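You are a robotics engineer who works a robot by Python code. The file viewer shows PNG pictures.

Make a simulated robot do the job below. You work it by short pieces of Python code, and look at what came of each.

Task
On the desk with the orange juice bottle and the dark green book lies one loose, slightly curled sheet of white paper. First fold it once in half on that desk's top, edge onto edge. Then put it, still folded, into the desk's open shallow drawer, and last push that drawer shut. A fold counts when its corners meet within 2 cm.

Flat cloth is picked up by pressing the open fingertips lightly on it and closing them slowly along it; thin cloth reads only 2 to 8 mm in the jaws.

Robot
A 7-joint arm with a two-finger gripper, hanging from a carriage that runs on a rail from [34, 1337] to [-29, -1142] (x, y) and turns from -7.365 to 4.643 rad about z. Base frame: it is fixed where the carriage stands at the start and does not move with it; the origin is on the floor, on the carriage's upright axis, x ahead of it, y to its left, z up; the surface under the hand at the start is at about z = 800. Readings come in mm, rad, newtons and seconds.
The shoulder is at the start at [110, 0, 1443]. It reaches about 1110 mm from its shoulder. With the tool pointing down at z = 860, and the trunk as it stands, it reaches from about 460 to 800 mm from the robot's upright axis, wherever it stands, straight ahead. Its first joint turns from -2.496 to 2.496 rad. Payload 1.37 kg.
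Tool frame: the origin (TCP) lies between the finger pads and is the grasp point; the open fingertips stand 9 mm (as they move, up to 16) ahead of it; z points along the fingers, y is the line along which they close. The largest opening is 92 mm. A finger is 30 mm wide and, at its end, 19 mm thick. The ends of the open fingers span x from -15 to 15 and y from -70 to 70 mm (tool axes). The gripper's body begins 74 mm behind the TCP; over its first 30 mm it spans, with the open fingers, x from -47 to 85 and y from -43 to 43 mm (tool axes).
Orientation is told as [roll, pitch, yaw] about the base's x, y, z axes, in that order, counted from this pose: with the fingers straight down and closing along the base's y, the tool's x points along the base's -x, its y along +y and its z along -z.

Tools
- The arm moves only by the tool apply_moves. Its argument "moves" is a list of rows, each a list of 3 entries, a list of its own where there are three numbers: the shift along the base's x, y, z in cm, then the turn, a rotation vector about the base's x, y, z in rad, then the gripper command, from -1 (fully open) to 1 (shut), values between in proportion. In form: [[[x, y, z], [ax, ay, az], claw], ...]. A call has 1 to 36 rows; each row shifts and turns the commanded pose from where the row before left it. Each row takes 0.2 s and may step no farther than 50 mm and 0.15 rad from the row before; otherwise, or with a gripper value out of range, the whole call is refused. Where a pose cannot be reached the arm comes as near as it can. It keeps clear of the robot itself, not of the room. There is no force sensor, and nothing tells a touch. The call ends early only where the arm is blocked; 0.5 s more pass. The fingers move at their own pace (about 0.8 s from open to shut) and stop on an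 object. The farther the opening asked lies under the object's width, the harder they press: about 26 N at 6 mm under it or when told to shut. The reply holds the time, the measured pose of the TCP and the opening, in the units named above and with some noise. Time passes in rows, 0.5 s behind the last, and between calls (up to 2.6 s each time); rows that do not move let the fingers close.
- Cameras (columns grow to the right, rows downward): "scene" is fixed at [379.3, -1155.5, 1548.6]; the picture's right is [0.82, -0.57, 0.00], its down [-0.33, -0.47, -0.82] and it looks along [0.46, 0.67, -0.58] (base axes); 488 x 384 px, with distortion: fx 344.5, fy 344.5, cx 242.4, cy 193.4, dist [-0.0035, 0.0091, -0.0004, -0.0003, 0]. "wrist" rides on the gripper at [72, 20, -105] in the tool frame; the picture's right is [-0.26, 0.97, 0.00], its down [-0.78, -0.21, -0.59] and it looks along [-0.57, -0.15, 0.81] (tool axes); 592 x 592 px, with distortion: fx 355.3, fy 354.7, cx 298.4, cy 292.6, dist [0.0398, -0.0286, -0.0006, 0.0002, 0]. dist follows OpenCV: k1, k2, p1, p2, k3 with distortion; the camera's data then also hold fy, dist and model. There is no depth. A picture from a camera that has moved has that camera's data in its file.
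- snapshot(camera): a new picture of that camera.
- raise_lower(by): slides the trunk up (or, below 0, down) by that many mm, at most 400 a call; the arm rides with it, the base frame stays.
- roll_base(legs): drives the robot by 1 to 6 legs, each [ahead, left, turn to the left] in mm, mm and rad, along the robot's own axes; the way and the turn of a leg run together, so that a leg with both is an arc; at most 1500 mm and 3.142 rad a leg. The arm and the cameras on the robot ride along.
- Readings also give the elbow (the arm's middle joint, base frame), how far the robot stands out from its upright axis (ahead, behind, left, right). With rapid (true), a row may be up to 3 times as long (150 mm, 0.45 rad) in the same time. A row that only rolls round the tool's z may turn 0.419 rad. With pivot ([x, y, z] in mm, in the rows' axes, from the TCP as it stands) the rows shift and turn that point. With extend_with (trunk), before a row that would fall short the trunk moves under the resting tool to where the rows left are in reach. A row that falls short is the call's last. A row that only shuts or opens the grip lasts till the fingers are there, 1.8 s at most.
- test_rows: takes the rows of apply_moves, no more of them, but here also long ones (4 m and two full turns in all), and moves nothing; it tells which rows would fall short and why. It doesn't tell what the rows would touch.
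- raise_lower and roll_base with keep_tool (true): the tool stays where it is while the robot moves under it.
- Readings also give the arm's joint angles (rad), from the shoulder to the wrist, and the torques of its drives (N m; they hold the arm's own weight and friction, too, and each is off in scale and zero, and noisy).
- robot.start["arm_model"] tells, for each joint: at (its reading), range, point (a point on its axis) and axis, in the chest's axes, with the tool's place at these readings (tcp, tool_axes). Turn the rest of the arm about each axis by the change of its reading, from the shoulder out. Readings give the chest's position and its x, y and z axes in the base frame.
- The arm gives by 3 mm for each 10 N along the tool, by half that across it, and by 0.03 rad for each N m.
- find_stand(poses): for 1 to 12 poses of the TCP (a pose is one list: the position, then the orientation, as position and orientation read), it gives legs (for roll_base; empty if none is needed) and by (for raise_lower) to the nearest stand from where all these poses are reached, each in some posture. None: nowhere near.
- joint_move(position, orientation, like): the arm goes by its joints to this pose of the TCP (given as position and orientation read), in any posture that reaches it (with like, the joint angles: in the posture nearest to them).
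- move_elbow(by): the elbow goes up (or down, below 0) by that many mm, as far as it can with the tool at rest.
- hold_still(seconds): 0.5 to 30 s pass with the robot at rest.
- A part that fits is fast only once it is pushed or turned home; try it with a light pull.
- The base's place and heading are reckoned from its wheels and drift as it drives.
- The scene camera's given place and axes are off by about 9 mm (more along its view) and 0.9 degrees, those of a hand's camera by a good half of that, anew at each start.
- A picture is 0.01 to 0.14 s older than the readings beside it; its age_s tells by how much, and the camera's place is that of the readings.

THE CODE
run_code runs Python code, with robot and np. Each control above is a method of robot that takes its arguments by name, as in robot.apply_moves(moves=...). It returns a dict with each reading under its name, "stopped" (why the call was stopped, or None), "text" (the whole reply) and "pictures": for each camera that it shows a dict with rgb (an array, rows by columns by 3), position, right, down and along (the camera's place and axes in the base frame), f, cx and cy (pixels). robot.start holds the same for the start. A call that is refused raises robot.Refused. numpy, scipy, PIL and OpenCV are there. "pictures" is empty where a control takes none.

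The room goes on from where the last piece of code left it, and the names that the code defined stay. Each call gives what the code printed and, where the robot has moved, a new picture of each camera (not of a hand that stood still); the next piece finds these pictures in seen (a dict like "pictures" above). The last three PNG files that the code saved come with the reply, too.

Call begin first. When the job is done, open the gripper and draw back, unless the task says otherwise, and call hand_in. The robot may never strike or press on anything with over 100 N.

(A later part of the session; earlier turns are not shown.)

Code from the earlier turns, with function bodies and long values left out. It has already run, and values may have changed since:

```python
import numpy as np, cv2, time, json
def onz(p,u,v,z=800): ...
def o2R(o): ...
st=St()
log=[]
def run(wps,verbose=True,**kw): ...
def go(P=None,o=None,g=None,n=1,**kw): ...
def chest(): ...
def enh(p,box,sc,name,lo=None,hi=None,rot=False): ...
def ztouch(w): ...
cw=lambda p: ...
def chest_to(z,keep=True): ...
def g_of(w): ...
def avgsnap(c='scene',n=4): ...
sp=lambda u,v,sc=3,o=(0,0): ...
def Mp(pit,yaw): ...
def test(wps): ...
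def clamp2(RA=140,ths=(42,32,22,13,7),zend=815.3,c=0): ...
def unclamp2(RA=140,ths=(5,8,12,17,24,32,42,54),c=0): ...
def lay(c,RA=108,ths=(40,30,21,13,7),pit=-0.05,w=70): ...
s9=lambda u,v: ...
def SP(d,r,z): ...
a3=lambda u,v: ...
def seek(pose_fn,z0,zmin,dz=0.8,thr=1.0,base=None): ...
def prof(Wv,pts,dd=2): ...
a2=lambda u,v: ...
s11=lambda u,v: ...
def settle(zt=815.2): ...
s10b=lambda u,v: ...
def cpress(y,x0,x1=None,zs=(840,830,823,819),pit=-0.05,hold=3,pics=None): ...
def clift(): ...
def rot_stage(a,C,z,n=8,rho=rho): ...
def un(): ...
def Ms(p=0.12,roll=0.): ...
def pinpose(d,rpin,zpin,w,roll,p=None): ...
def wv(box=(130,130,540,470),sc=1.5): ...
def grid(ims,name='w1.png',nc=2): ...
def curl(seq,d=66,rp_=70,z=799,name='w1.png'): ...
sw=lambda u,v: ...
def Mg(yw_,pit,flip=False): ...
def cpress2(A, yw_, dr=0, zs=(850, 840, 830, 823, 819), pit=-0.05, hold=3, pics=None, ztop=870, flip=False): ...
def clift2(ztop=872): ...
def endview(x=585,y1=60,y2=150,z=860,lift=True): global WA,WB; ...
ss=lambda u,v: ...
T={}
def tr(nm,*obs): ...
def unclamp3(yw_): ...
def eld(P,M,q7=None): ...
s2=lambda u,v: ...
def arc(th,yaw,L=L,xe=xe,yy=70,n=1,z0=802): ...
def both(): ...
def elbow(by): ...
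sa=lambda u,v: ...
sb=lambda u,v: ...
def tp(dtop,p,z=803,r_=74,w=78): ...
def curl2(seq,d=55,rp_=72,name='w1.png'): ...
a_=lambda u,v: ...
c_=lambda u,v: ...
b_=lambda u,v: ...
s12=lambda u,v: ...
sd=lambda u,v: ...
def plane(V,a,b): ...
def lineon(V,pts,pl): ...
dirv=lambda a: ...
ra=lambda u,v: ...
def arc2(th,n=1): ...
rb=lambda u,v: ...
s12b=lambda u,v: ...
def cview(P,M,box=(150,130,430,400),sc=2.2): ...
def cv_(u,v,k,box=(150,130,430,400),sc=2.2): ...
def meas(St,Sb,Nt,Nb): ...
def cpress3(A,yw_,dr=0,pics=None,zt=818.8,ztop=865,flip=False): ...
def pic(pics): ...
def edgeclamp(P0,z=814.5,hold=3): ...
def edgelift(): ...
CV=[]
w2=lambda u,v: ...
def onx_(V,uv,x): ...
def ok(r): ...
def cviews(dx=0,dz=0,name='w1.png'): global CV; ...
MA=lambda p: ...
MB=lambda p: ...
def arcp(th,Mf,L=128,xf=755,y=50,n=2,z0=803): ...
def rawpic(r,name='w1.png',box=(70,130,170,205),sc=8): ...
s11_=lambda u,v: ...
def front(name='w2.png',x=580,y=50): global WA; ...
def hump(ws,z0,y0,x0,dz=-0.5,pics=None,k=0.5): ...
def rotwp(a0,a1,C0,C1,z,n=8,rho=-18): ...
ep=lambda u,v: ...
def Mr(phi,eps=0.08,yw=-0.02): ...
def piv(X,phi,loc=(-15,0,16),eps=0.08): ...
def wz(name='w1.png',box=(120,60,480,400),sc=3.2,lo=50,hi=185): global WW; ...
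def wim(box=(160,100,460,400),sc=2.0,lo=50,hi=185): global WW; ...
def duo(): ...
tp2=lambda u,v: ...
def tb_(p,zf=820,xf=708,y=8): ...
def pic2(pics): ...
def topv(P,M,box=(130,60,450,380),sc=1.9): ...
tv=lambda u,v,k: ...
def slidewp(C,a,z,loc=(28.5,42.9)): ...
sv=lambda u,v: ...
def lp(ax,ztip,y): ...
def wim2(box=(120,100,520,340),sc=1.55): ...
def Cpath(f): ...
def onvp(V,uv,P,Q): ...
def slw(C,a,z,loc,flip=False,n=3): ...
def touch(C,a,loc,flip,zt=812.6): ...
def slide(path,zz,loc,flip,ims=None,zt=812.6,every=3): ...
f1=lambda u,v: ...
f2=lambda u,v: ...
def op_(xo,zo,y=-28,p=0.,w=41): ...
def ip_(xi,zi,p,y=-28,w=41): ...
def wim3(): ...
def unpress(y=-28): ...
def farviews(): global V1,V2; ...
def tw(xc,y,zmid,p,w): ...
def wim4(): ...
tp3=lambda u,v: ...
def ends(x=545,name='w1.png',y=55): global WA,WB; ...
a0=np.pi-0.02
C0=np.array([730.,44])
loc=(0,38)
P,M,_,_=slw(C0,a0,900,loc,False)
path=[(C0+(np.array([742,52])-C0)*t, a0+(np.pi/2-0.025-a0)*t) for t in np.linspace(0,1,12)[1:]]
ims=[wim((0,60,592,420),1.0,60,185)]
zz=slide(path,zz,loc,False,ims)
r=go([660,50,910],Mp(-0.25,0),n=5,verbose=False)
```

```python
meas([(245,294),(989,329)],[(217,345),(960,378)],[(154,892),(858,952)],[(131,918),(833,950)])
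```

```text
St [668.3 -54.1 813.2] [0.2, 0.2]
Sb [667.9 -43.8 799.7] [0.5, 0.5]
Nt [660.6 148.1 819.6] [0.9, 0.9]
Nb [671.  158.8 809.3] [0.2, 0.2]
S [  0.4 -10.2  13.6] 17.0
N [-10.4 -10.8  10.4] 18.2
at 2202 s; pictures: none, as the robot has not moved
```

```python
for k,pts in [(0,[(60,380),(300,352),(560,322)]),(1,[(640,520),(900,406),(1200,300)]),(2,[(200,947),(400,917),(600,889)]),(3,[(640,985),(900,1012),(1200,1045)])]:
    print(k,[onz(CV[k],*cv_(*p,k),799).round(1) for p in pts])
print('low edge')
for k,pts in [(0,[(20,468),(300,428),(600,390)]),(1,[(660,578),(900,470),(1200,345)]),(2,[(50,1040),(400,985)]),(3,[(700,1040),(1200,1105)])]:
    print(k,[onz(CV[k],*cv_(*p,k),772).round(1) for p in pts])
print('A',lineon(CV[0],[cv_(60,380,0),cv_(300,352,0),cv_(560,322,0)],plane(CV[1],cv_(640,520,1),cv_(1200,300,1))))
print('B',lineon(CV[2],[cv_(200,947,2),cv_(400,917,2),cv_(600,889,2)],plane(CV[3],cv_(640,985,3),cv_(1200,1045,3))))
r=go([640,60,900],Mp(-0.3,0),n=6,verbose=False); assert ok(r)
r=go([672,60,900],MA(0),n=12,verbose=False); assert ok(r)
V1=cw(avgsnap('wrist',3)); enh(V1,(60,0,540,420),2.4,'w1.png',50,190)
```

```text
0 [array([663.3,  -1.9, 799. ]), array([658.5, -66.5, 799. ]), array([ 653.9, -132.2,  799. ])]
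1 [array([665.8,  49.5, 799. ]), array([667. , -23.7, 799. ]), array([ 659.8, -125.8,  799. ])]
2 [array([668.1, 141.7, 799. ]), array([668.3,  86.6, 799. ]), array([667.6,  33.2, 799. ])]
3 [array([660.3, 217.2, 799. ]), array([659.4, 137.3, 799. ]), array([658.5,  59.1, 799. ])]
low edge
0 [array([667.4,  17.3, 772. ]), array([666.6, -62.7, 772. ]), array([ 664.2, -145. ,  772. ])]
1 [array([667.8,  50.9, 772. ]), array([667.6, -21.4, 772. ]), array([ 664.3, -134.5,  772. ])]
2 [array([677.5, 192.7, 772. ]), array([679.5,  88. , 772. ])]
3 [array([663.8, 206.1, 772. ]), array([660.9,  55.7, 772. ])]
A [array([665.,  -1., 798.]), array([664., -66., 796.]), array([ 664., -135.,  794.])]
B [array([653., 139., 806.]), array([652.,  88., 807.]), array([652.,  39., 807.])]
at 2207 s; pictures: scene, wrist, w1.png
```

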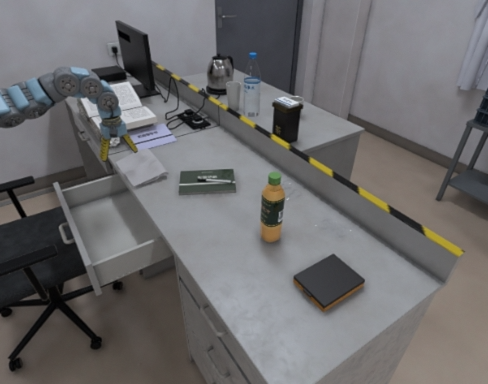

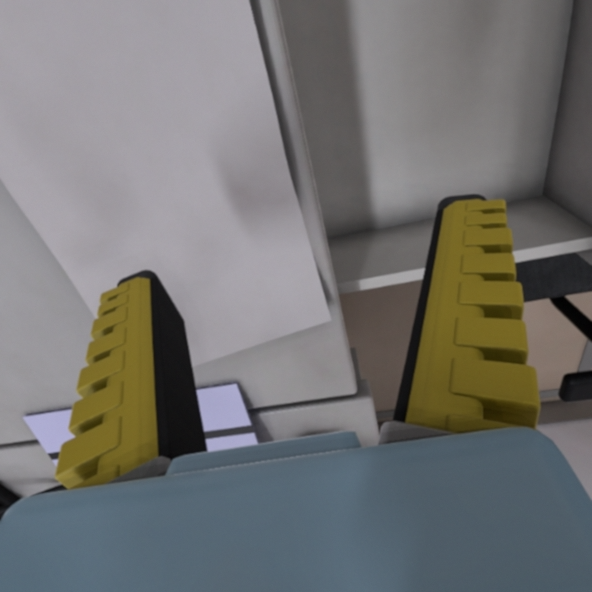

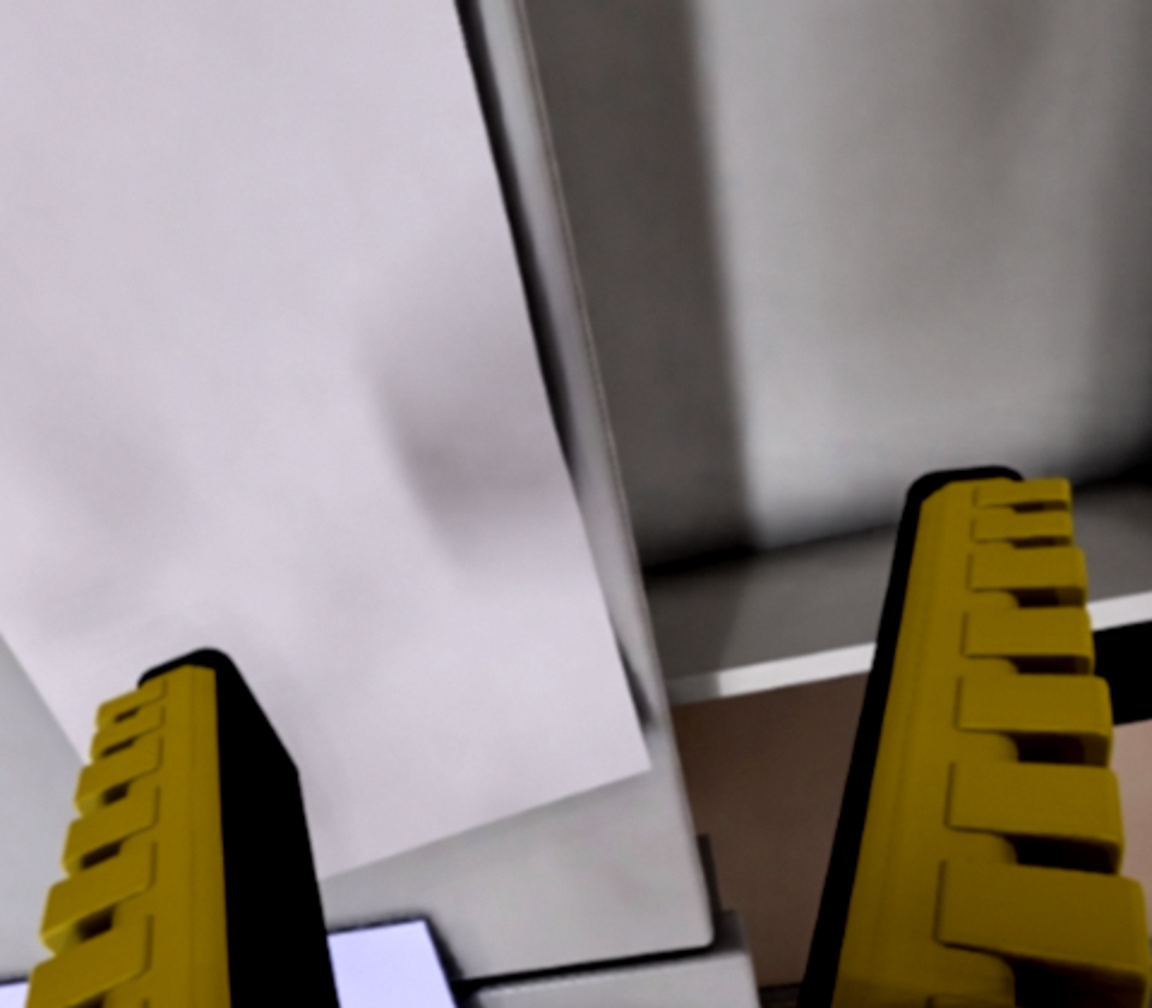

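```python
pv=lambda u,v: sp(u,v,2.4,(60,0))
print(V1['position'])
print('desk',[onz(V1,*pv(*p),798).round(1) for p in [(526,10),(573,250),(622,490),(668,705),(712,940)]])
print('sheet',[onz(V1,*pv(*p),z).round(1) for p,z in [((455,5),808),((510,230),812),((572,480),805),((610,620),806),((651,769),818)]])
r=go([672,-60,900],MA(0),n=6,verbose=False); assert ok(r)
V2=cw(avgsnap('wrist',3)); enh(V2,(60,0,540,420),2.4,'w1.png',50,190)
```

```text
[ 649.855  -13.032 1003.073]
desk [array([656.5, -25. , 798. ]), array([658. ,  15.2, 798. ]), array([659.5,  69.8, 798. ]), array([660.9, 138.5, 798. ]), array([665.6, 248.7, 798. ])]
sheet [array([668.1, -28.2, 808. ]), array([668.5,   6.9, 812. ]), array([670.3,  61.5, 805. ]), array([670.1, 101.1, 806. ]), array([668.7, 144.7, 818. ])]
at 2208 s; pictures: scene, wrist, w1.png
```

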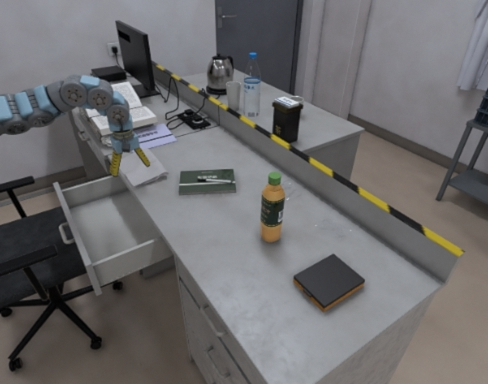

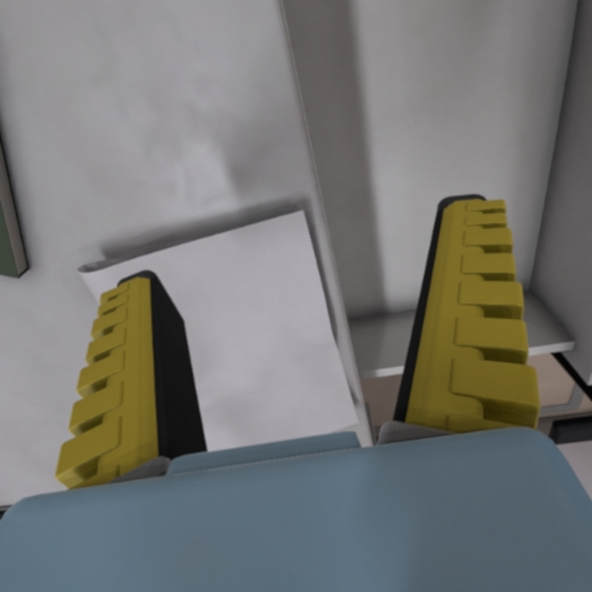

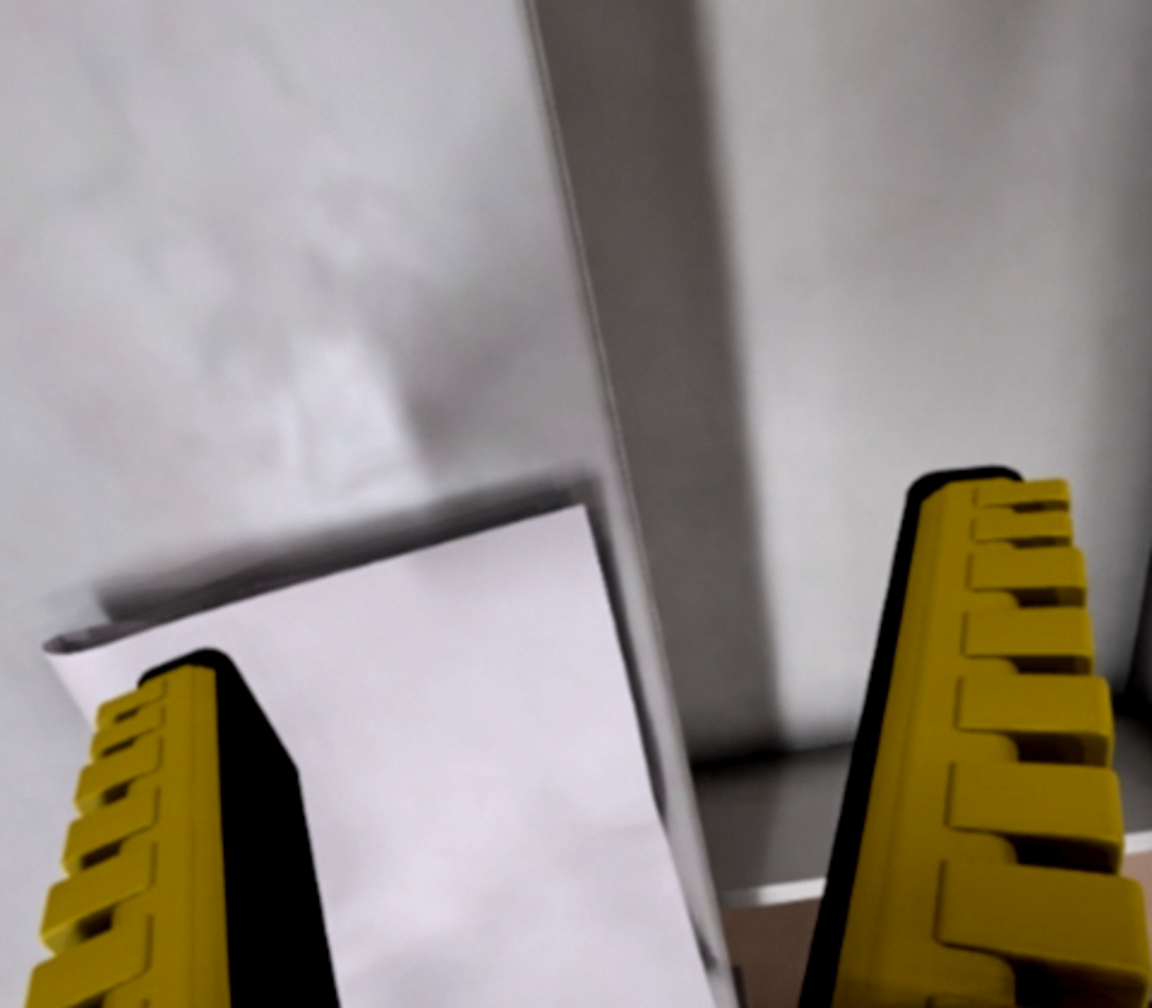

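```python
print('desk',[onz(V2,*pv(*p),798).round(1) for p in [(539,10),(588,250),(634,490),(690,760),(738,1000)]])
tr('Bn',(V2,*pv(585,504)),(CV[0],*cv_(245,294,0)),(CV[1],*cv_(989,329,1)))
tr('Bf',(V1,*pv(651,769)),(CV[2],*cv_(154,892,2)),(CV[3],*cv_(858,952,3)))
tr('Bf',(V1,*pv(651,769)),(CV[2],*cv_(154,892,2)))
for z in (806,809,): print(onz(CV[2],*cv_(131,918,2),z),onz(CV[3],*cv_(833,950,3),z))
```

```text
desk [array([ 653.5, -143.1,  798. ]), array([ 654.3, -102.4,  798. ]), array([656.2, -47.5, 798. ]), array([658.1,  43.9, 798. ]), array([661.7, 171.7, 798. ])]
Bn [667.6 -53.8 813.7] [0.3, 0.4, 0.2]
Bf [668.5 149.7 814.3] [1.6, 2.6, 1.9]
Bf [669.3 149.6 815.2] [1.9, 1.9]
[678.948 161.255 806.   ] [674.23 159.99 806.  ]
[671.701 159.293 809.   ] [671.194 158.694 809.   ]
at 2208 s; pictures: none, as the robot has not moved
```

```python
r=go([700,50,900],Mp(0,0),n=10,verbose=False); assert ok(r)
chest_to(1400)
a0=np.pi/2; C0=np.array([742.,48]); loc=(0,38)
zz=touch(C0,a0,loc,False)
path=[(C0+np.array([-21.7,0])*t,a0-0.027*t) for t in (0.25,0.5,0.75,1.0)]
zz=slide(path,zz,loc,False)
print(log[-1]['orientation'])
r=edgelift(); assert ok(r)
r=go([672,170,900],MB(0),n=12,verbose=False); assert ok(r)
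V1=cw(avgsnap('wrist',3)); enh(V1,(60,0,540,420),2.4,'w1.png',50,190)
r=go([672,60,900],MB(0),n=6,verbose=False); assert ok(r)
V2=cw(avgsnap('wrist',3)); enh(V2,(60,0,540,420),2.4,'w2.png',50,190)
```

```text
t 2212.6 pos [697.0, 51.6, 898.4] ori [-0.006, 0.001, -0.001] w 90.1 stop None
  q [0.386, 0.227, -0.431, 0.304, -0.712, -0.665, -0.094] tau [-0.52, 23.41, -12.32, 4.32, -0.08, 0.3, -0.2] elbow [474.0, 70.6, 1130.0] trunk [-316.0, 265.0]
touch [703.2, 47.1, 812.4] 21.13
0 [696.9, 47.1, 811.3] 20.86 | 1 [691.8, 48.3, 812.7] 22.24 | 2 [688.4, 49.4, 811.7] 21.49 | 3 [680.3, 48.5, 814.5] 20.87 | [-0.003, -0.004, -0.026]
at 2229 s; pictures: scene, wrist, w1.png, w2.png
```

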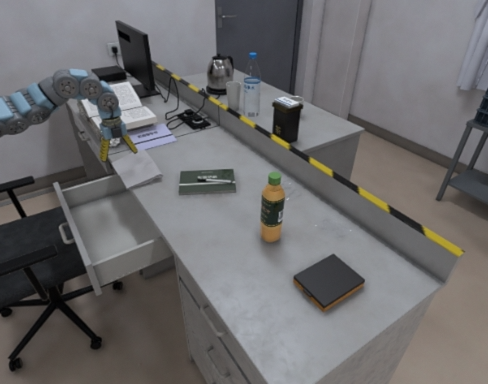

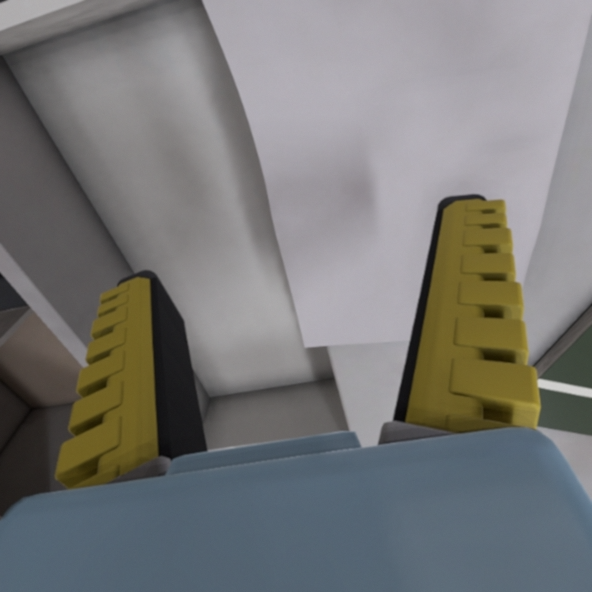

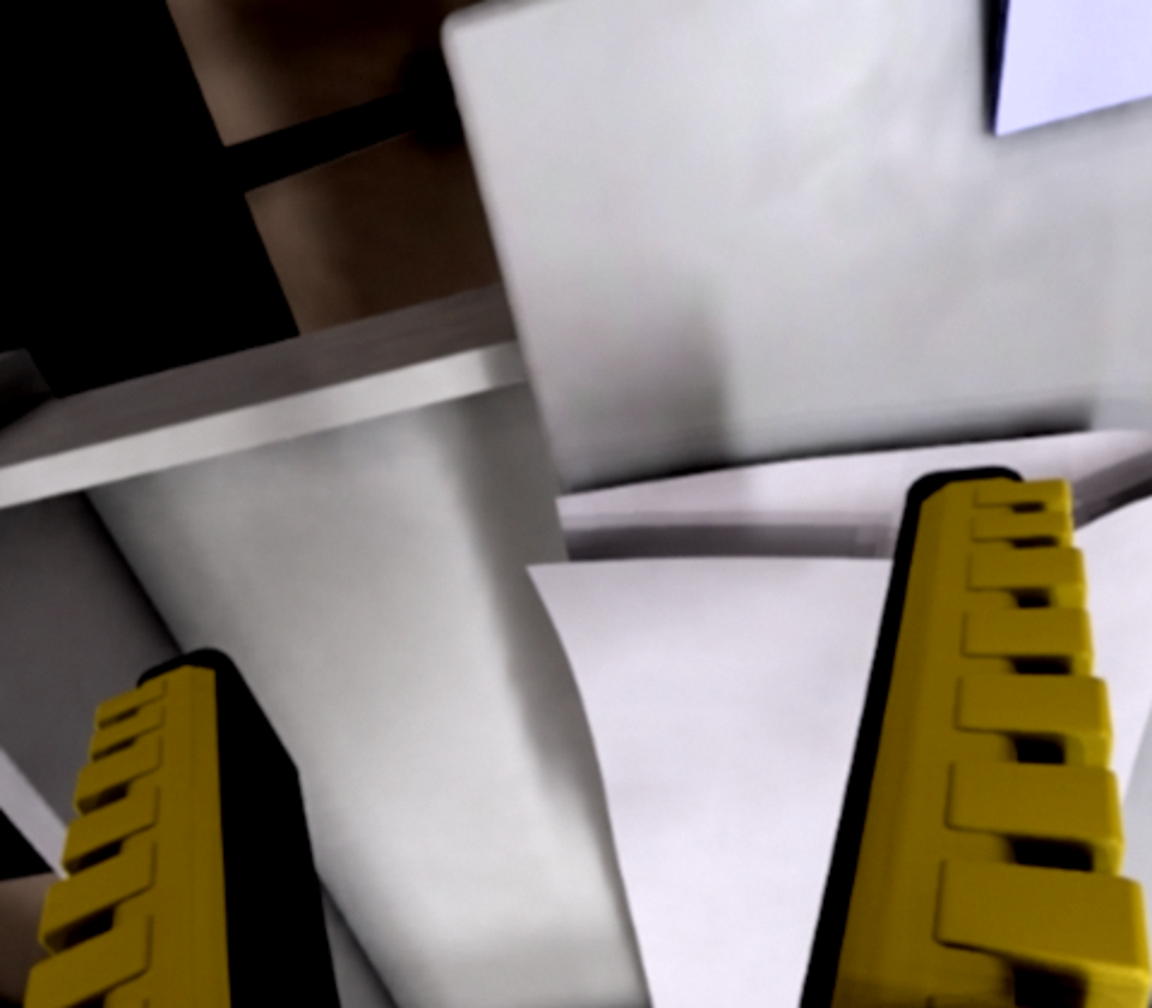

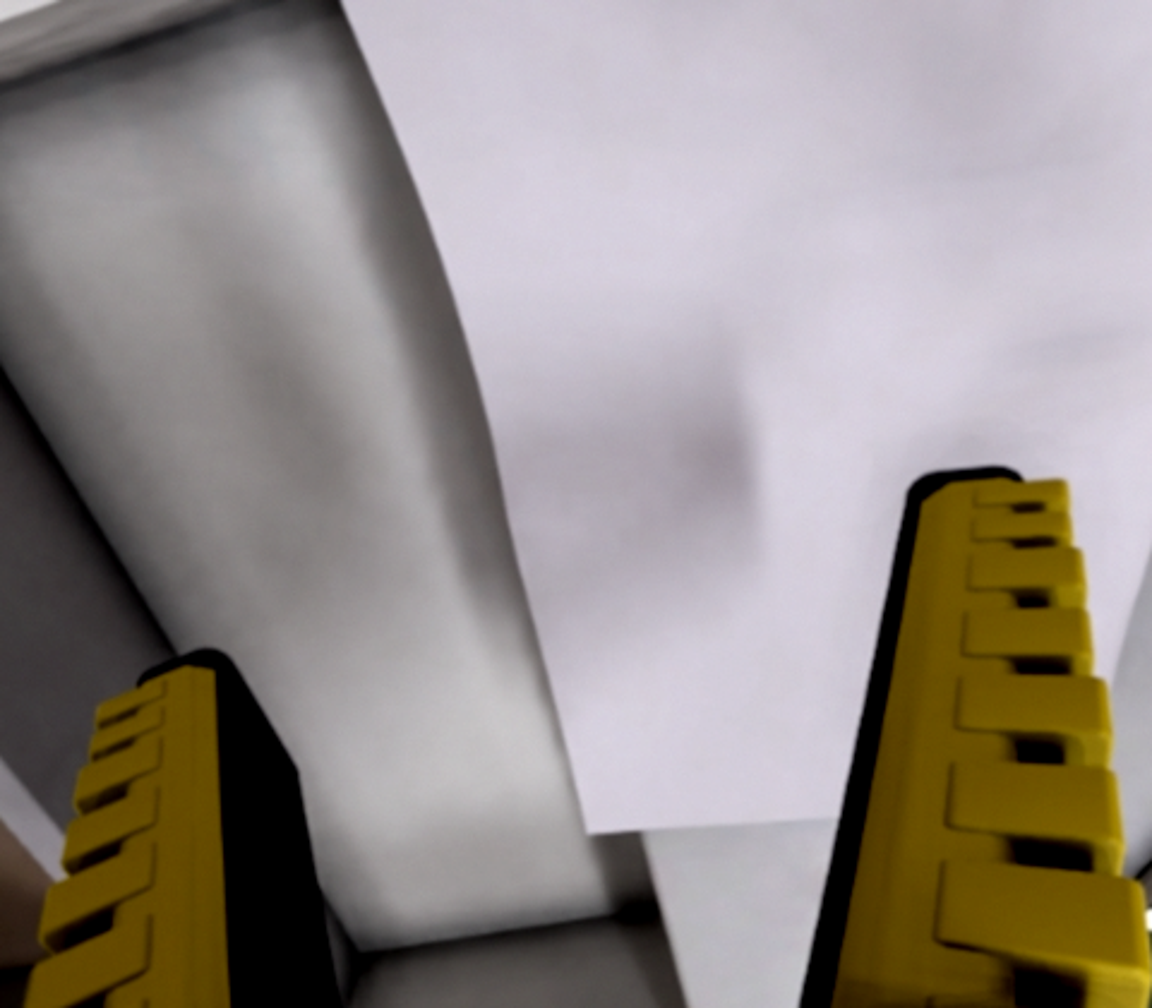

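```python
print(V1['position'])
print('desk',[onz(V1,*pv(*p),798).round(1) for p in [(447,50),(502,280),(556,480)]],[onz(V2,*pv(*p),798).round(1) for p in [(641,836),(688,1000)]])
print('Bf',onz(V1,*pv(527,565),814).round(1),'Af',onz(V1,*pv(556,496),805).round(1),'Bn',onz(V2,*pv(588,833),812).round(1))
xe=lambda y:657.2+0.027*y
def vb(y,a,zi,p,w,side='B'):
    # inner tip's inner edge at (xe+a, zi); hand pitched by p
    M=Mg(-0.027,p,side=='A'); s=-1 if side=='A' else 1
    return (np.array([xe(y)+a,y,zi])-M@np.array([0,s*w/2,float(ztouch(w))-800]),M,g_of(w-1))
for p in (0,-0.5,-1.0):
    P,M,g=vb(140,8,804,p,17); print(P.round(1),(P+M@[0,-8.5,15]).round(1),(P+M@[85,0,-105]).round(0))
test([vb(140,8,860,0,17)+(1,),vb(140,8,804,0,17)+(1,),vb(140,8,804,-0.5,17)+(1,),vb(140,8,804,-1.0,17)+(1,)])
print(chest(),log[-1]['elbow'],log[-1]['joint angles'])
```

```text
[ 689.941  243.133 1002.774]
desk [array([667.9, 252.5, 798. ]), array([665.7, 212.5, 798. ]), array([664.7, 166.3, 798. ])] [array([658.2, -70.2, 798. ]), array([ 656.7, -163.4,  798. ])]
Bf [653.9 153.4 814. ] Af [664.5 165.  805. ] Bn [644.7 -50.8 812. ]
[660.5 140.2 818.9] [652.  140.5 803.9] [663. 225. 924.]
[654.4 140.4 813. ] [654.1 140.4 795.8] [606. 227. 905.]
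[651.9 140.5 804.9] [659.9 140.2 789.6] [566. 228. 862.]
every row is in reach
[   0.7    0.7 1422.9] [446.3, 92.2, 1121.9] [0.276, 0.192, -0.394, 0.349, -0.723, -0.675, 1.428]
at 2229 s; pictures: scene, wrist
```

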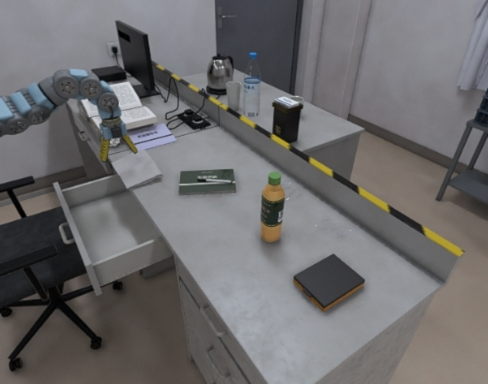

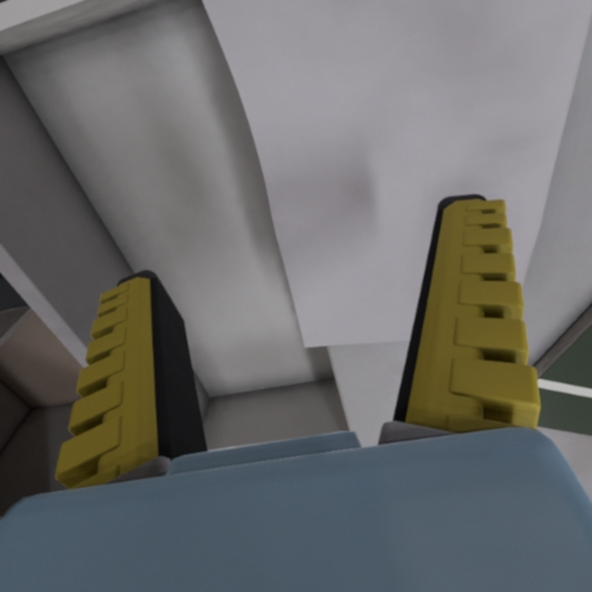

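```python
xe=lambda y:658.6+0.027*y
def tips(side='B'):
    r=log[-1]; M=o2R(r['orientation']); P=np.array(r['position']); w=r['width']; s=-1 if side=='A' else 1; L=float(ztouch(w))-800
    i=P+M@[0,s*w/2,L]; o=P+M@[0,-s*w/2,L]
    print('w',w,'inner',round(i[0]-xe(i[1]),1),i[2].round(1),'outer',round(o[0]-xe(o[1]),1),o[2].round(1),'y',i[1].round(0),'tau',r['joint torques'][1:4])
bx=(220,150,400,330)
W_=15
r=run([vb(140,8,860,0,W_)+(8,),(None,None,None,4)],verbose=False); assert ok(r); tips(); ims=[wim(bx,3.3)]
for z in (830,815,808,804.5):
    r=run([vb(140,8,z,0,W_)+(3,)],verbose=False); assert ok(r); tips()
    if z in (830,815,804.5): ims.append(wim(bx,3.3))
grid(ims)
```

```text
w 14.9 inner 5.8 855.1 outer -9.1 855.1 y 140.0 tau [20.59, -12.41, 4.91]
w 14.9 inner 5.6 825.0 outer -9.3 825.1 y 141.0 tau [21.11, -13.75, 3.67]
w 14.9 inner 6.2 812.0 outer -8.7 812.1 y 140.0 tau [20.98, -13.06, 5.13]
w 14.9 inner 4.4 804.5 outer -10.5 804.6 y 140.0 tau [21.09, -12.69, 5.37]
w 14.9 inner 4.2 800.1 outer -10.7 800.2 y 141.0 tau [20.94, -12.81, 6.25]
at 2236 s; pictures: scene, wrist, w1.png
```

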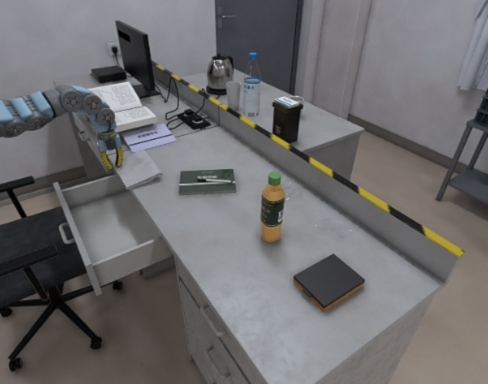

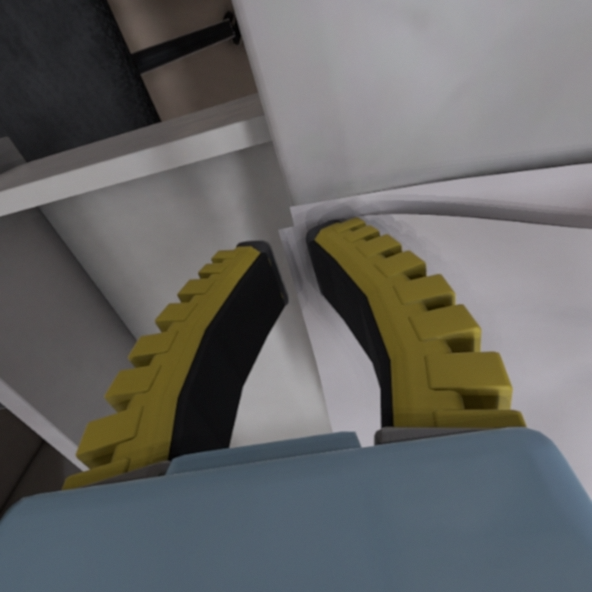

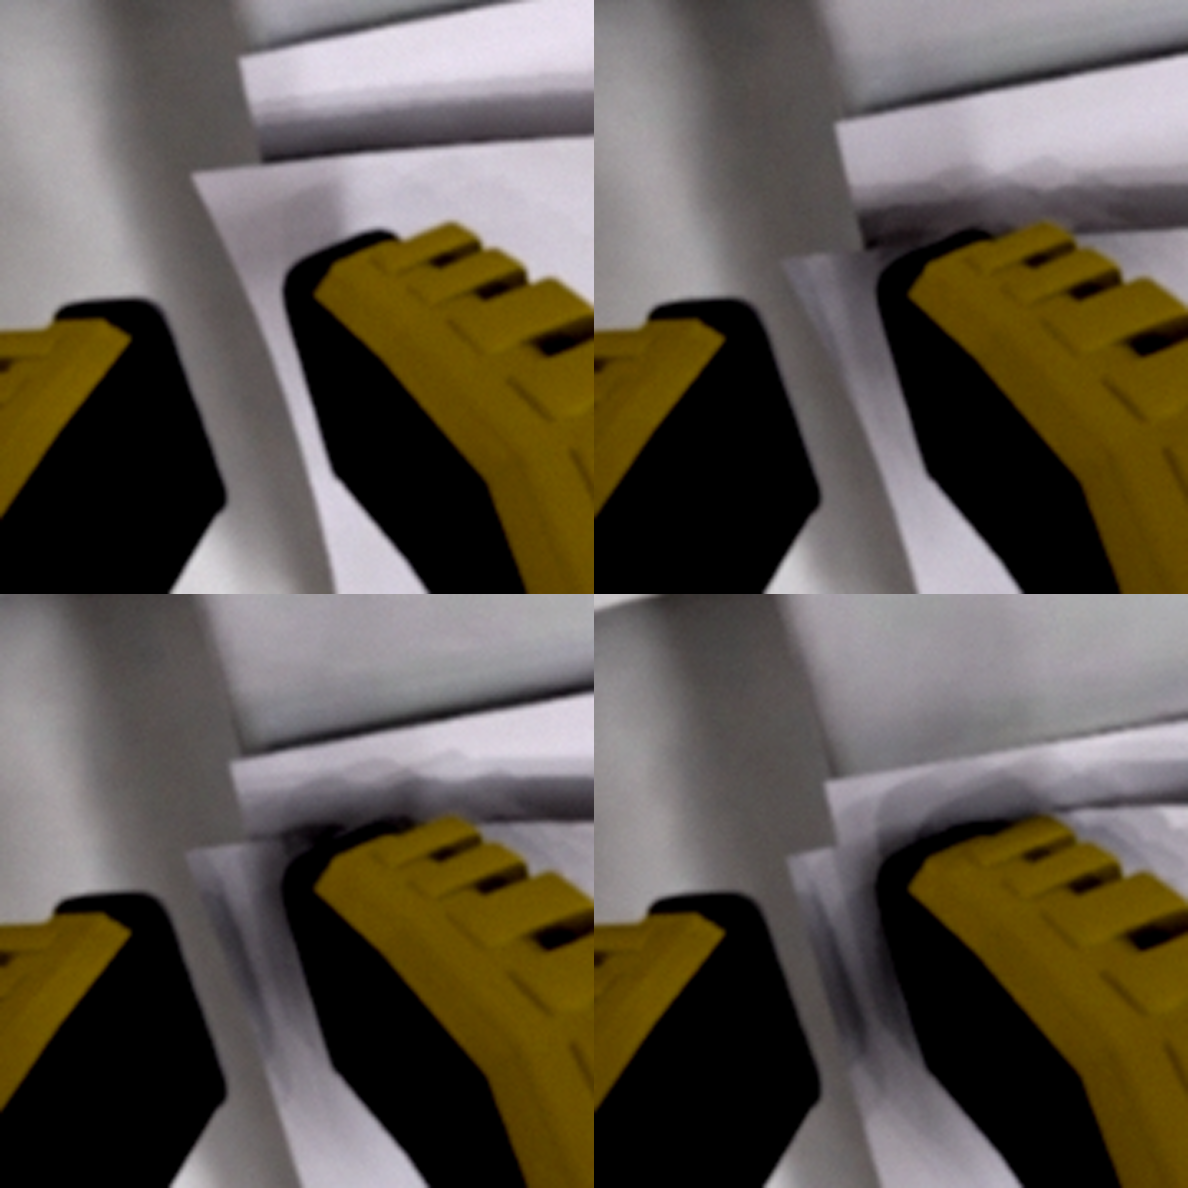

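```python
OFF=np.array([3.,0,4.])
def sv(pose,n=3,upd=(1,1,1),k=0.6,side='B',hold=0):
    global OFF
    P,M,g=pose
    r=run([(P+OFF,M,g,n)]+([(None,None,None,hold)] if hold else []),verbose=False); assert ok(r)
    OFF=np.clip(OFF+k*(P-np.array(r['position']))*upd,-7,7); tips(side); return r
sv(vb(140,5,812,0,W_)); sv(vb(140,8,825,0,W_)); sv(vb(140,13,825,0,W_)); sv(vb(140,13,812,0,W_)); sv(vb(140,13,806,0,W_))
sv(vb(140,13,802,0,W_)); ims=[wim(bx,3.3)]
sv(vb(140,10.5,802,0,W_)); sv(vb(140,7.5,802,0,W_)); ims.append(wim(bx,3.3)); print(OFF)
grid(ims)
```

```text
w 14.9 inner 4.9 812.9 outer -10.0 812.9 y 140.0 tau [20.21, -11.99, 5.52]
w 14.9 inner 7.8 825.4 outer -7.1 825.5 y 140.0 tau [20.08, -12.86, 4.76]
w 14.9 inner 13.7 824.6 outer -1.2 824.7 y 140.0 tau [20.29, -12.76, 5.12]
w 14.9 inner 13.0 812.5 outer -1.9 812.6 y 139.0 tau [20.68, -13.28, 5.33]
w 14.9 inner 12.3 806.5 outer -2.6 806.6 y 139.0 tau [20.92, -13.13, 5.28]
w 14.9 inner 14.0 802.7 outer -0.9 802.8 y 139.0 tau [20.57, -12.34, 4.44]
w 14.9 inner 9.4 802.2 outer -5.5 802.3 y 142.0 tau [21.41, -12.3, 6.47]
w 14.9 inner 7.6 800.2 outer -7.3 800.3 y 141.0 tau [18.48, -12.71, 3.53]
[ 2.557 -0.528  3.349]
at 2245 s; pictures: scene, wrist, w1.png
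```

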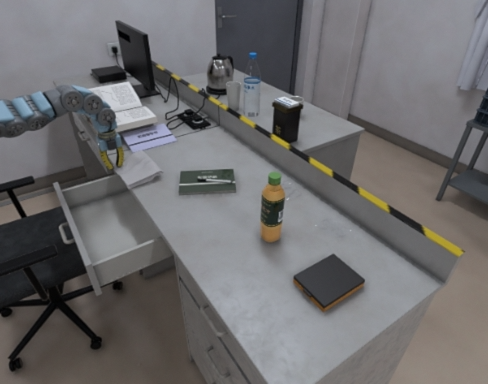

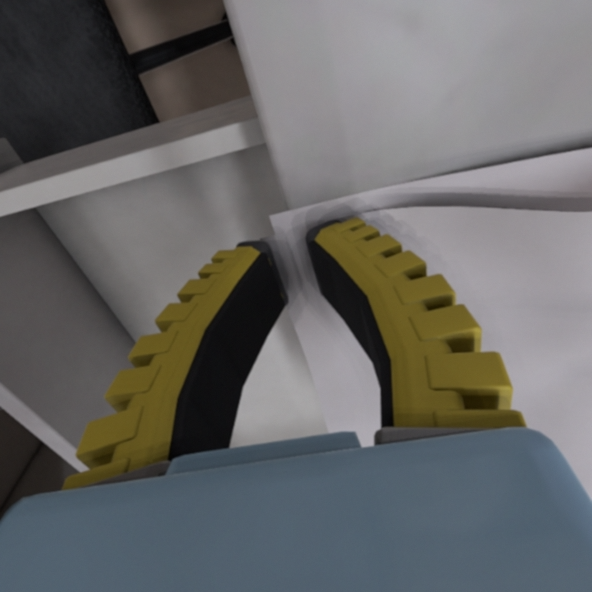

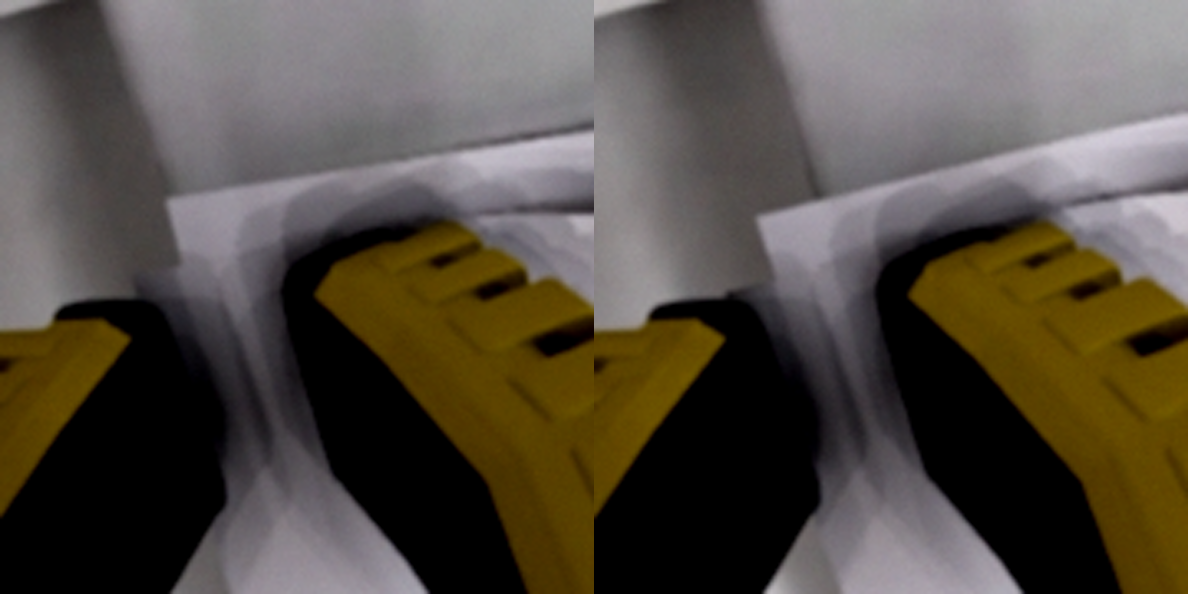

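```python
ims=[]
for p in (-0.25,-0.45,-0.65,-0.8):
    sv(vb(140,7.5,801.5,p,W_),n=4,k=0.4); ims.append(wim(bx,3.3))
print(OFF); grid(ims)
```

```text
w 14.9 inner 5.1 801.3 outer -9.4 797.8 y 139.0 tau [17.69, -11.46, 5.07]
w 14.9 inner 9.4 802.9 outer -4.0 796.4 y 139.0 tau [16.34, -11.49, 3.58]
w 14.9 inner 8.4 802.5 outer -3.6 793.6 y 142.0 tau [15.26, -10.93, 5.39]
w 14.9 inner 7.5 800.8 outer -2.9 790.2 y 138.0 tau [14.16, -9.94, 4.19]
[2.226 0.064 2.545]
at 2251 s; pictures: scene, wrist, w1.png
```

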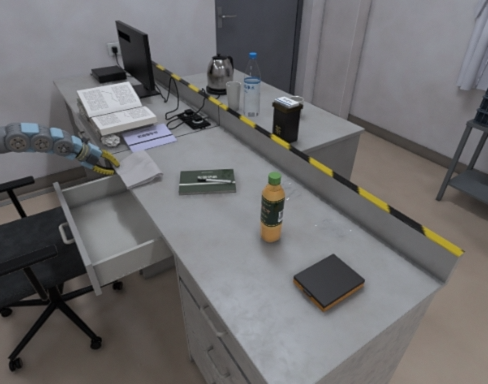

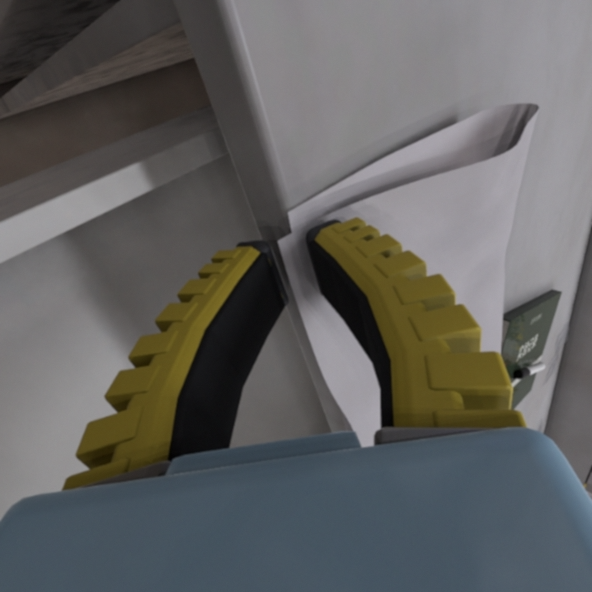

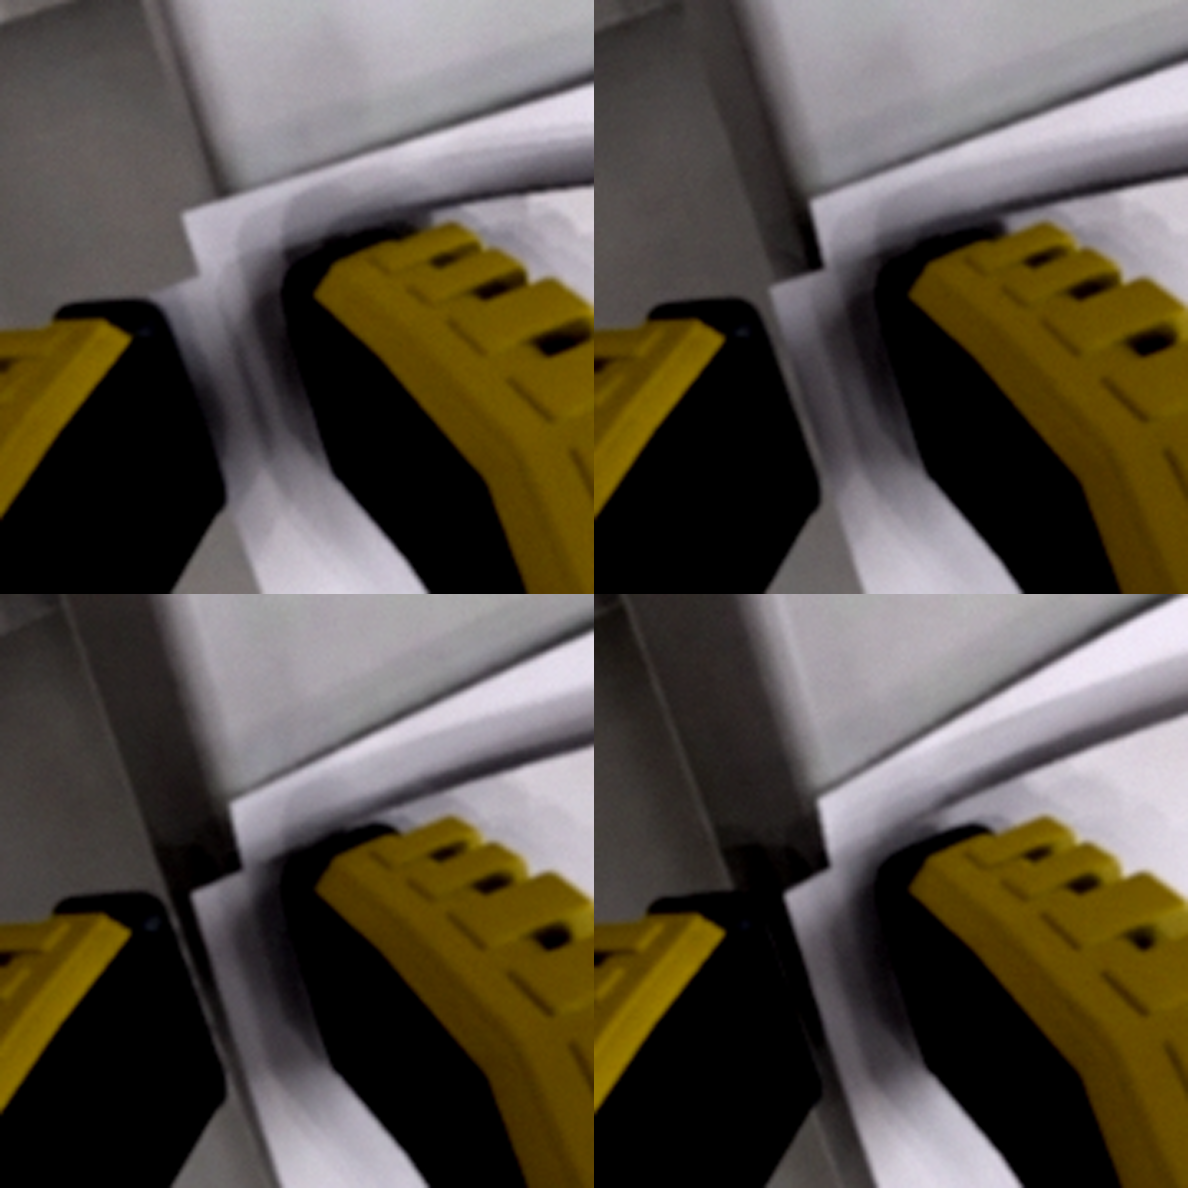

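```python
ax=st.R[:,2]; p=st.p.copy()
r=run([(p-4*ax+[0,0,2],None,None,3),(p-12*ax+[0,0,3],None,None,3),(p-30*ax+[0,0,5],None,None,3),(p-50*ax+[0,0,15],None,None,3)],verbose=False); assert ok(r)
r=run([vb(150,-20,850,-0.8,15)+(4,),(None,None,-1,5)],verbose=False); assert ok(r)
V1=cw(avgsnap('wrist',3)); enh(V1,(150,60,550,400),3,'w1.png',50,190)
r=go([672,170,900],MB(0),n=8,verbose=False); assert ok(r)
V2=cw(avgsnap('wrist',3)); enh(V2,(150,60,550,400),3,'w2.png',50,190)
```

```text
at 2259 s; pictures: scene, wrist, w1.png, w2.png
```

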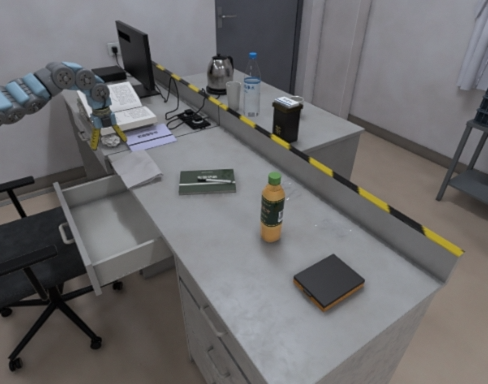

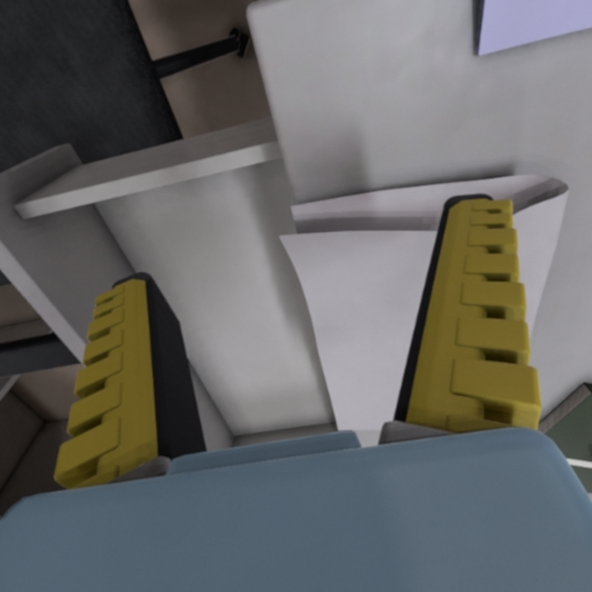

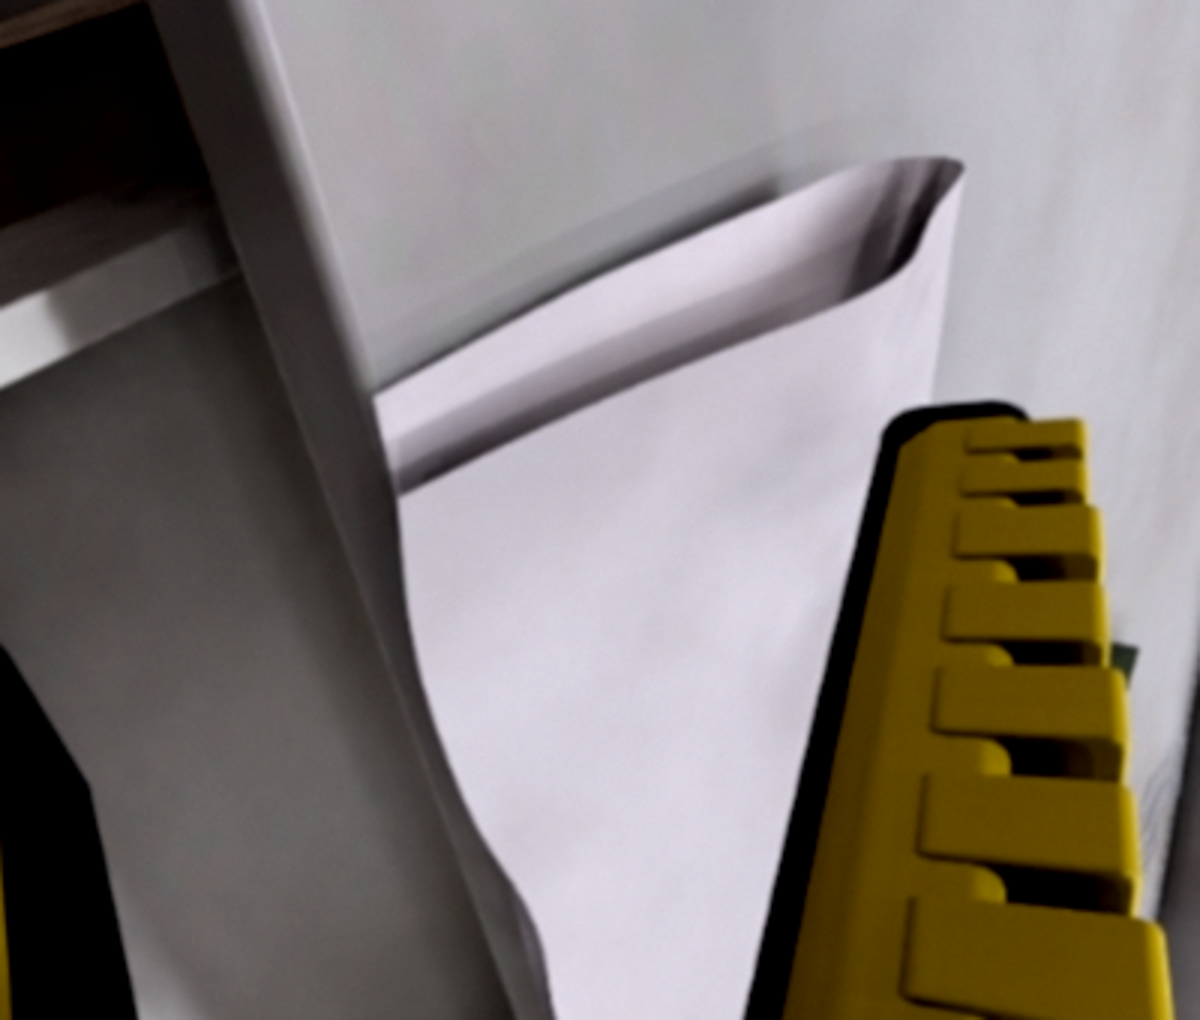

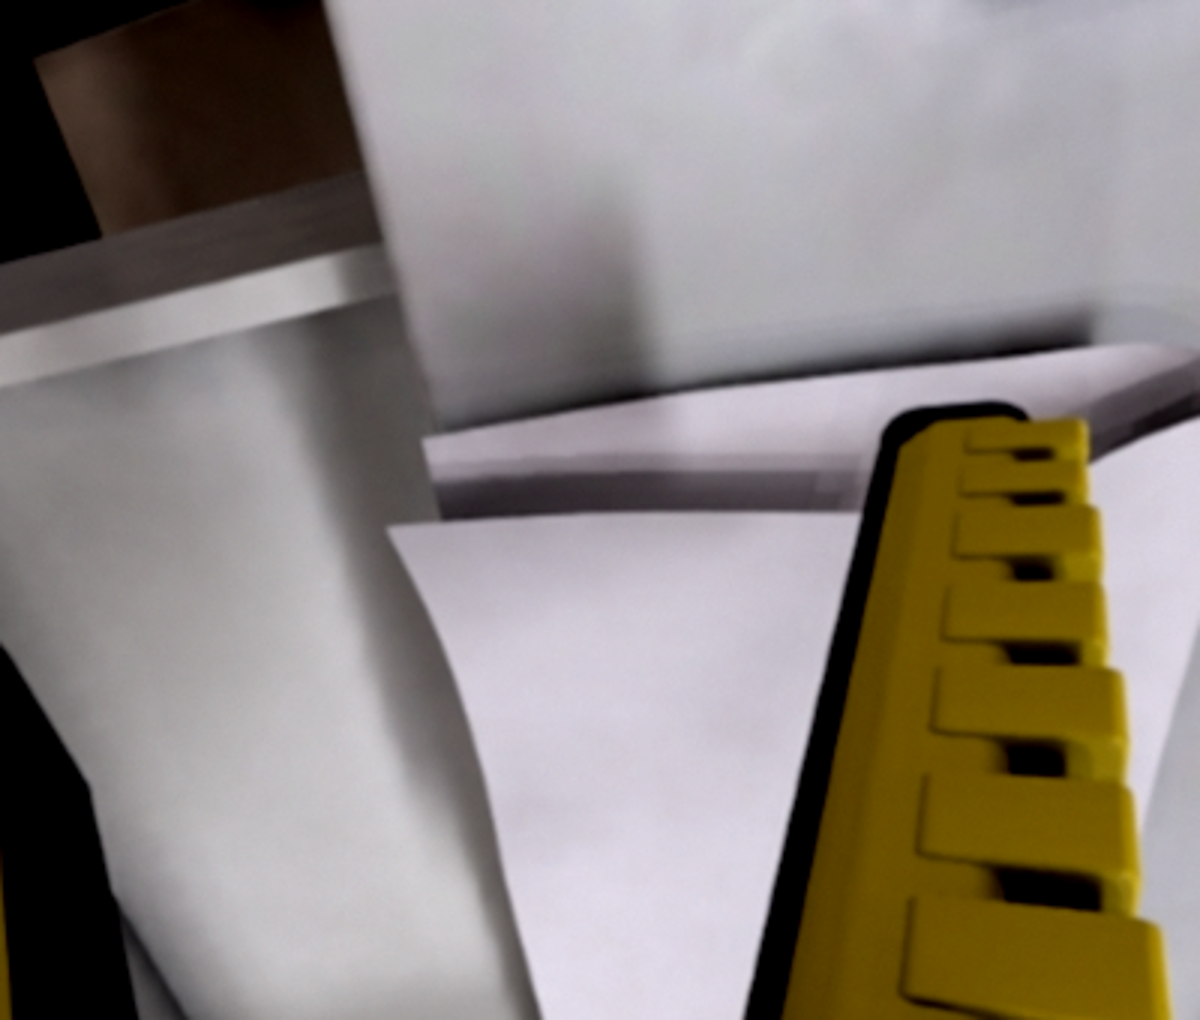

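```python
p3=lambda u,v: sp(u,v,3,(150,60))
def pair(a1,a2,b1,b2,Va=None,Vb=None,f=None):
    Va=Va or V1; Vb=Vb or V2; f=f or p3
    tr('A',(Va,*f(*a1)),(Vb,*f(*a2))); tr('B',(Va,*f(*b1)),(Vb,*f(*b2))); d=T['B']-T['A']; print(d.round(1),np.linalg.norm(d).round(1))
pair((374,397),(422,438),(398,496),(387,526))
```

```text
A [663.9 164.  803.3] [0.6, 0.6]
B [653.9 153.1 814.6] [0.7, 0.7]
[ -9.9 -11.   11.3] 18.6
at 2259 s; pictures: none, as the robot has not moved
```

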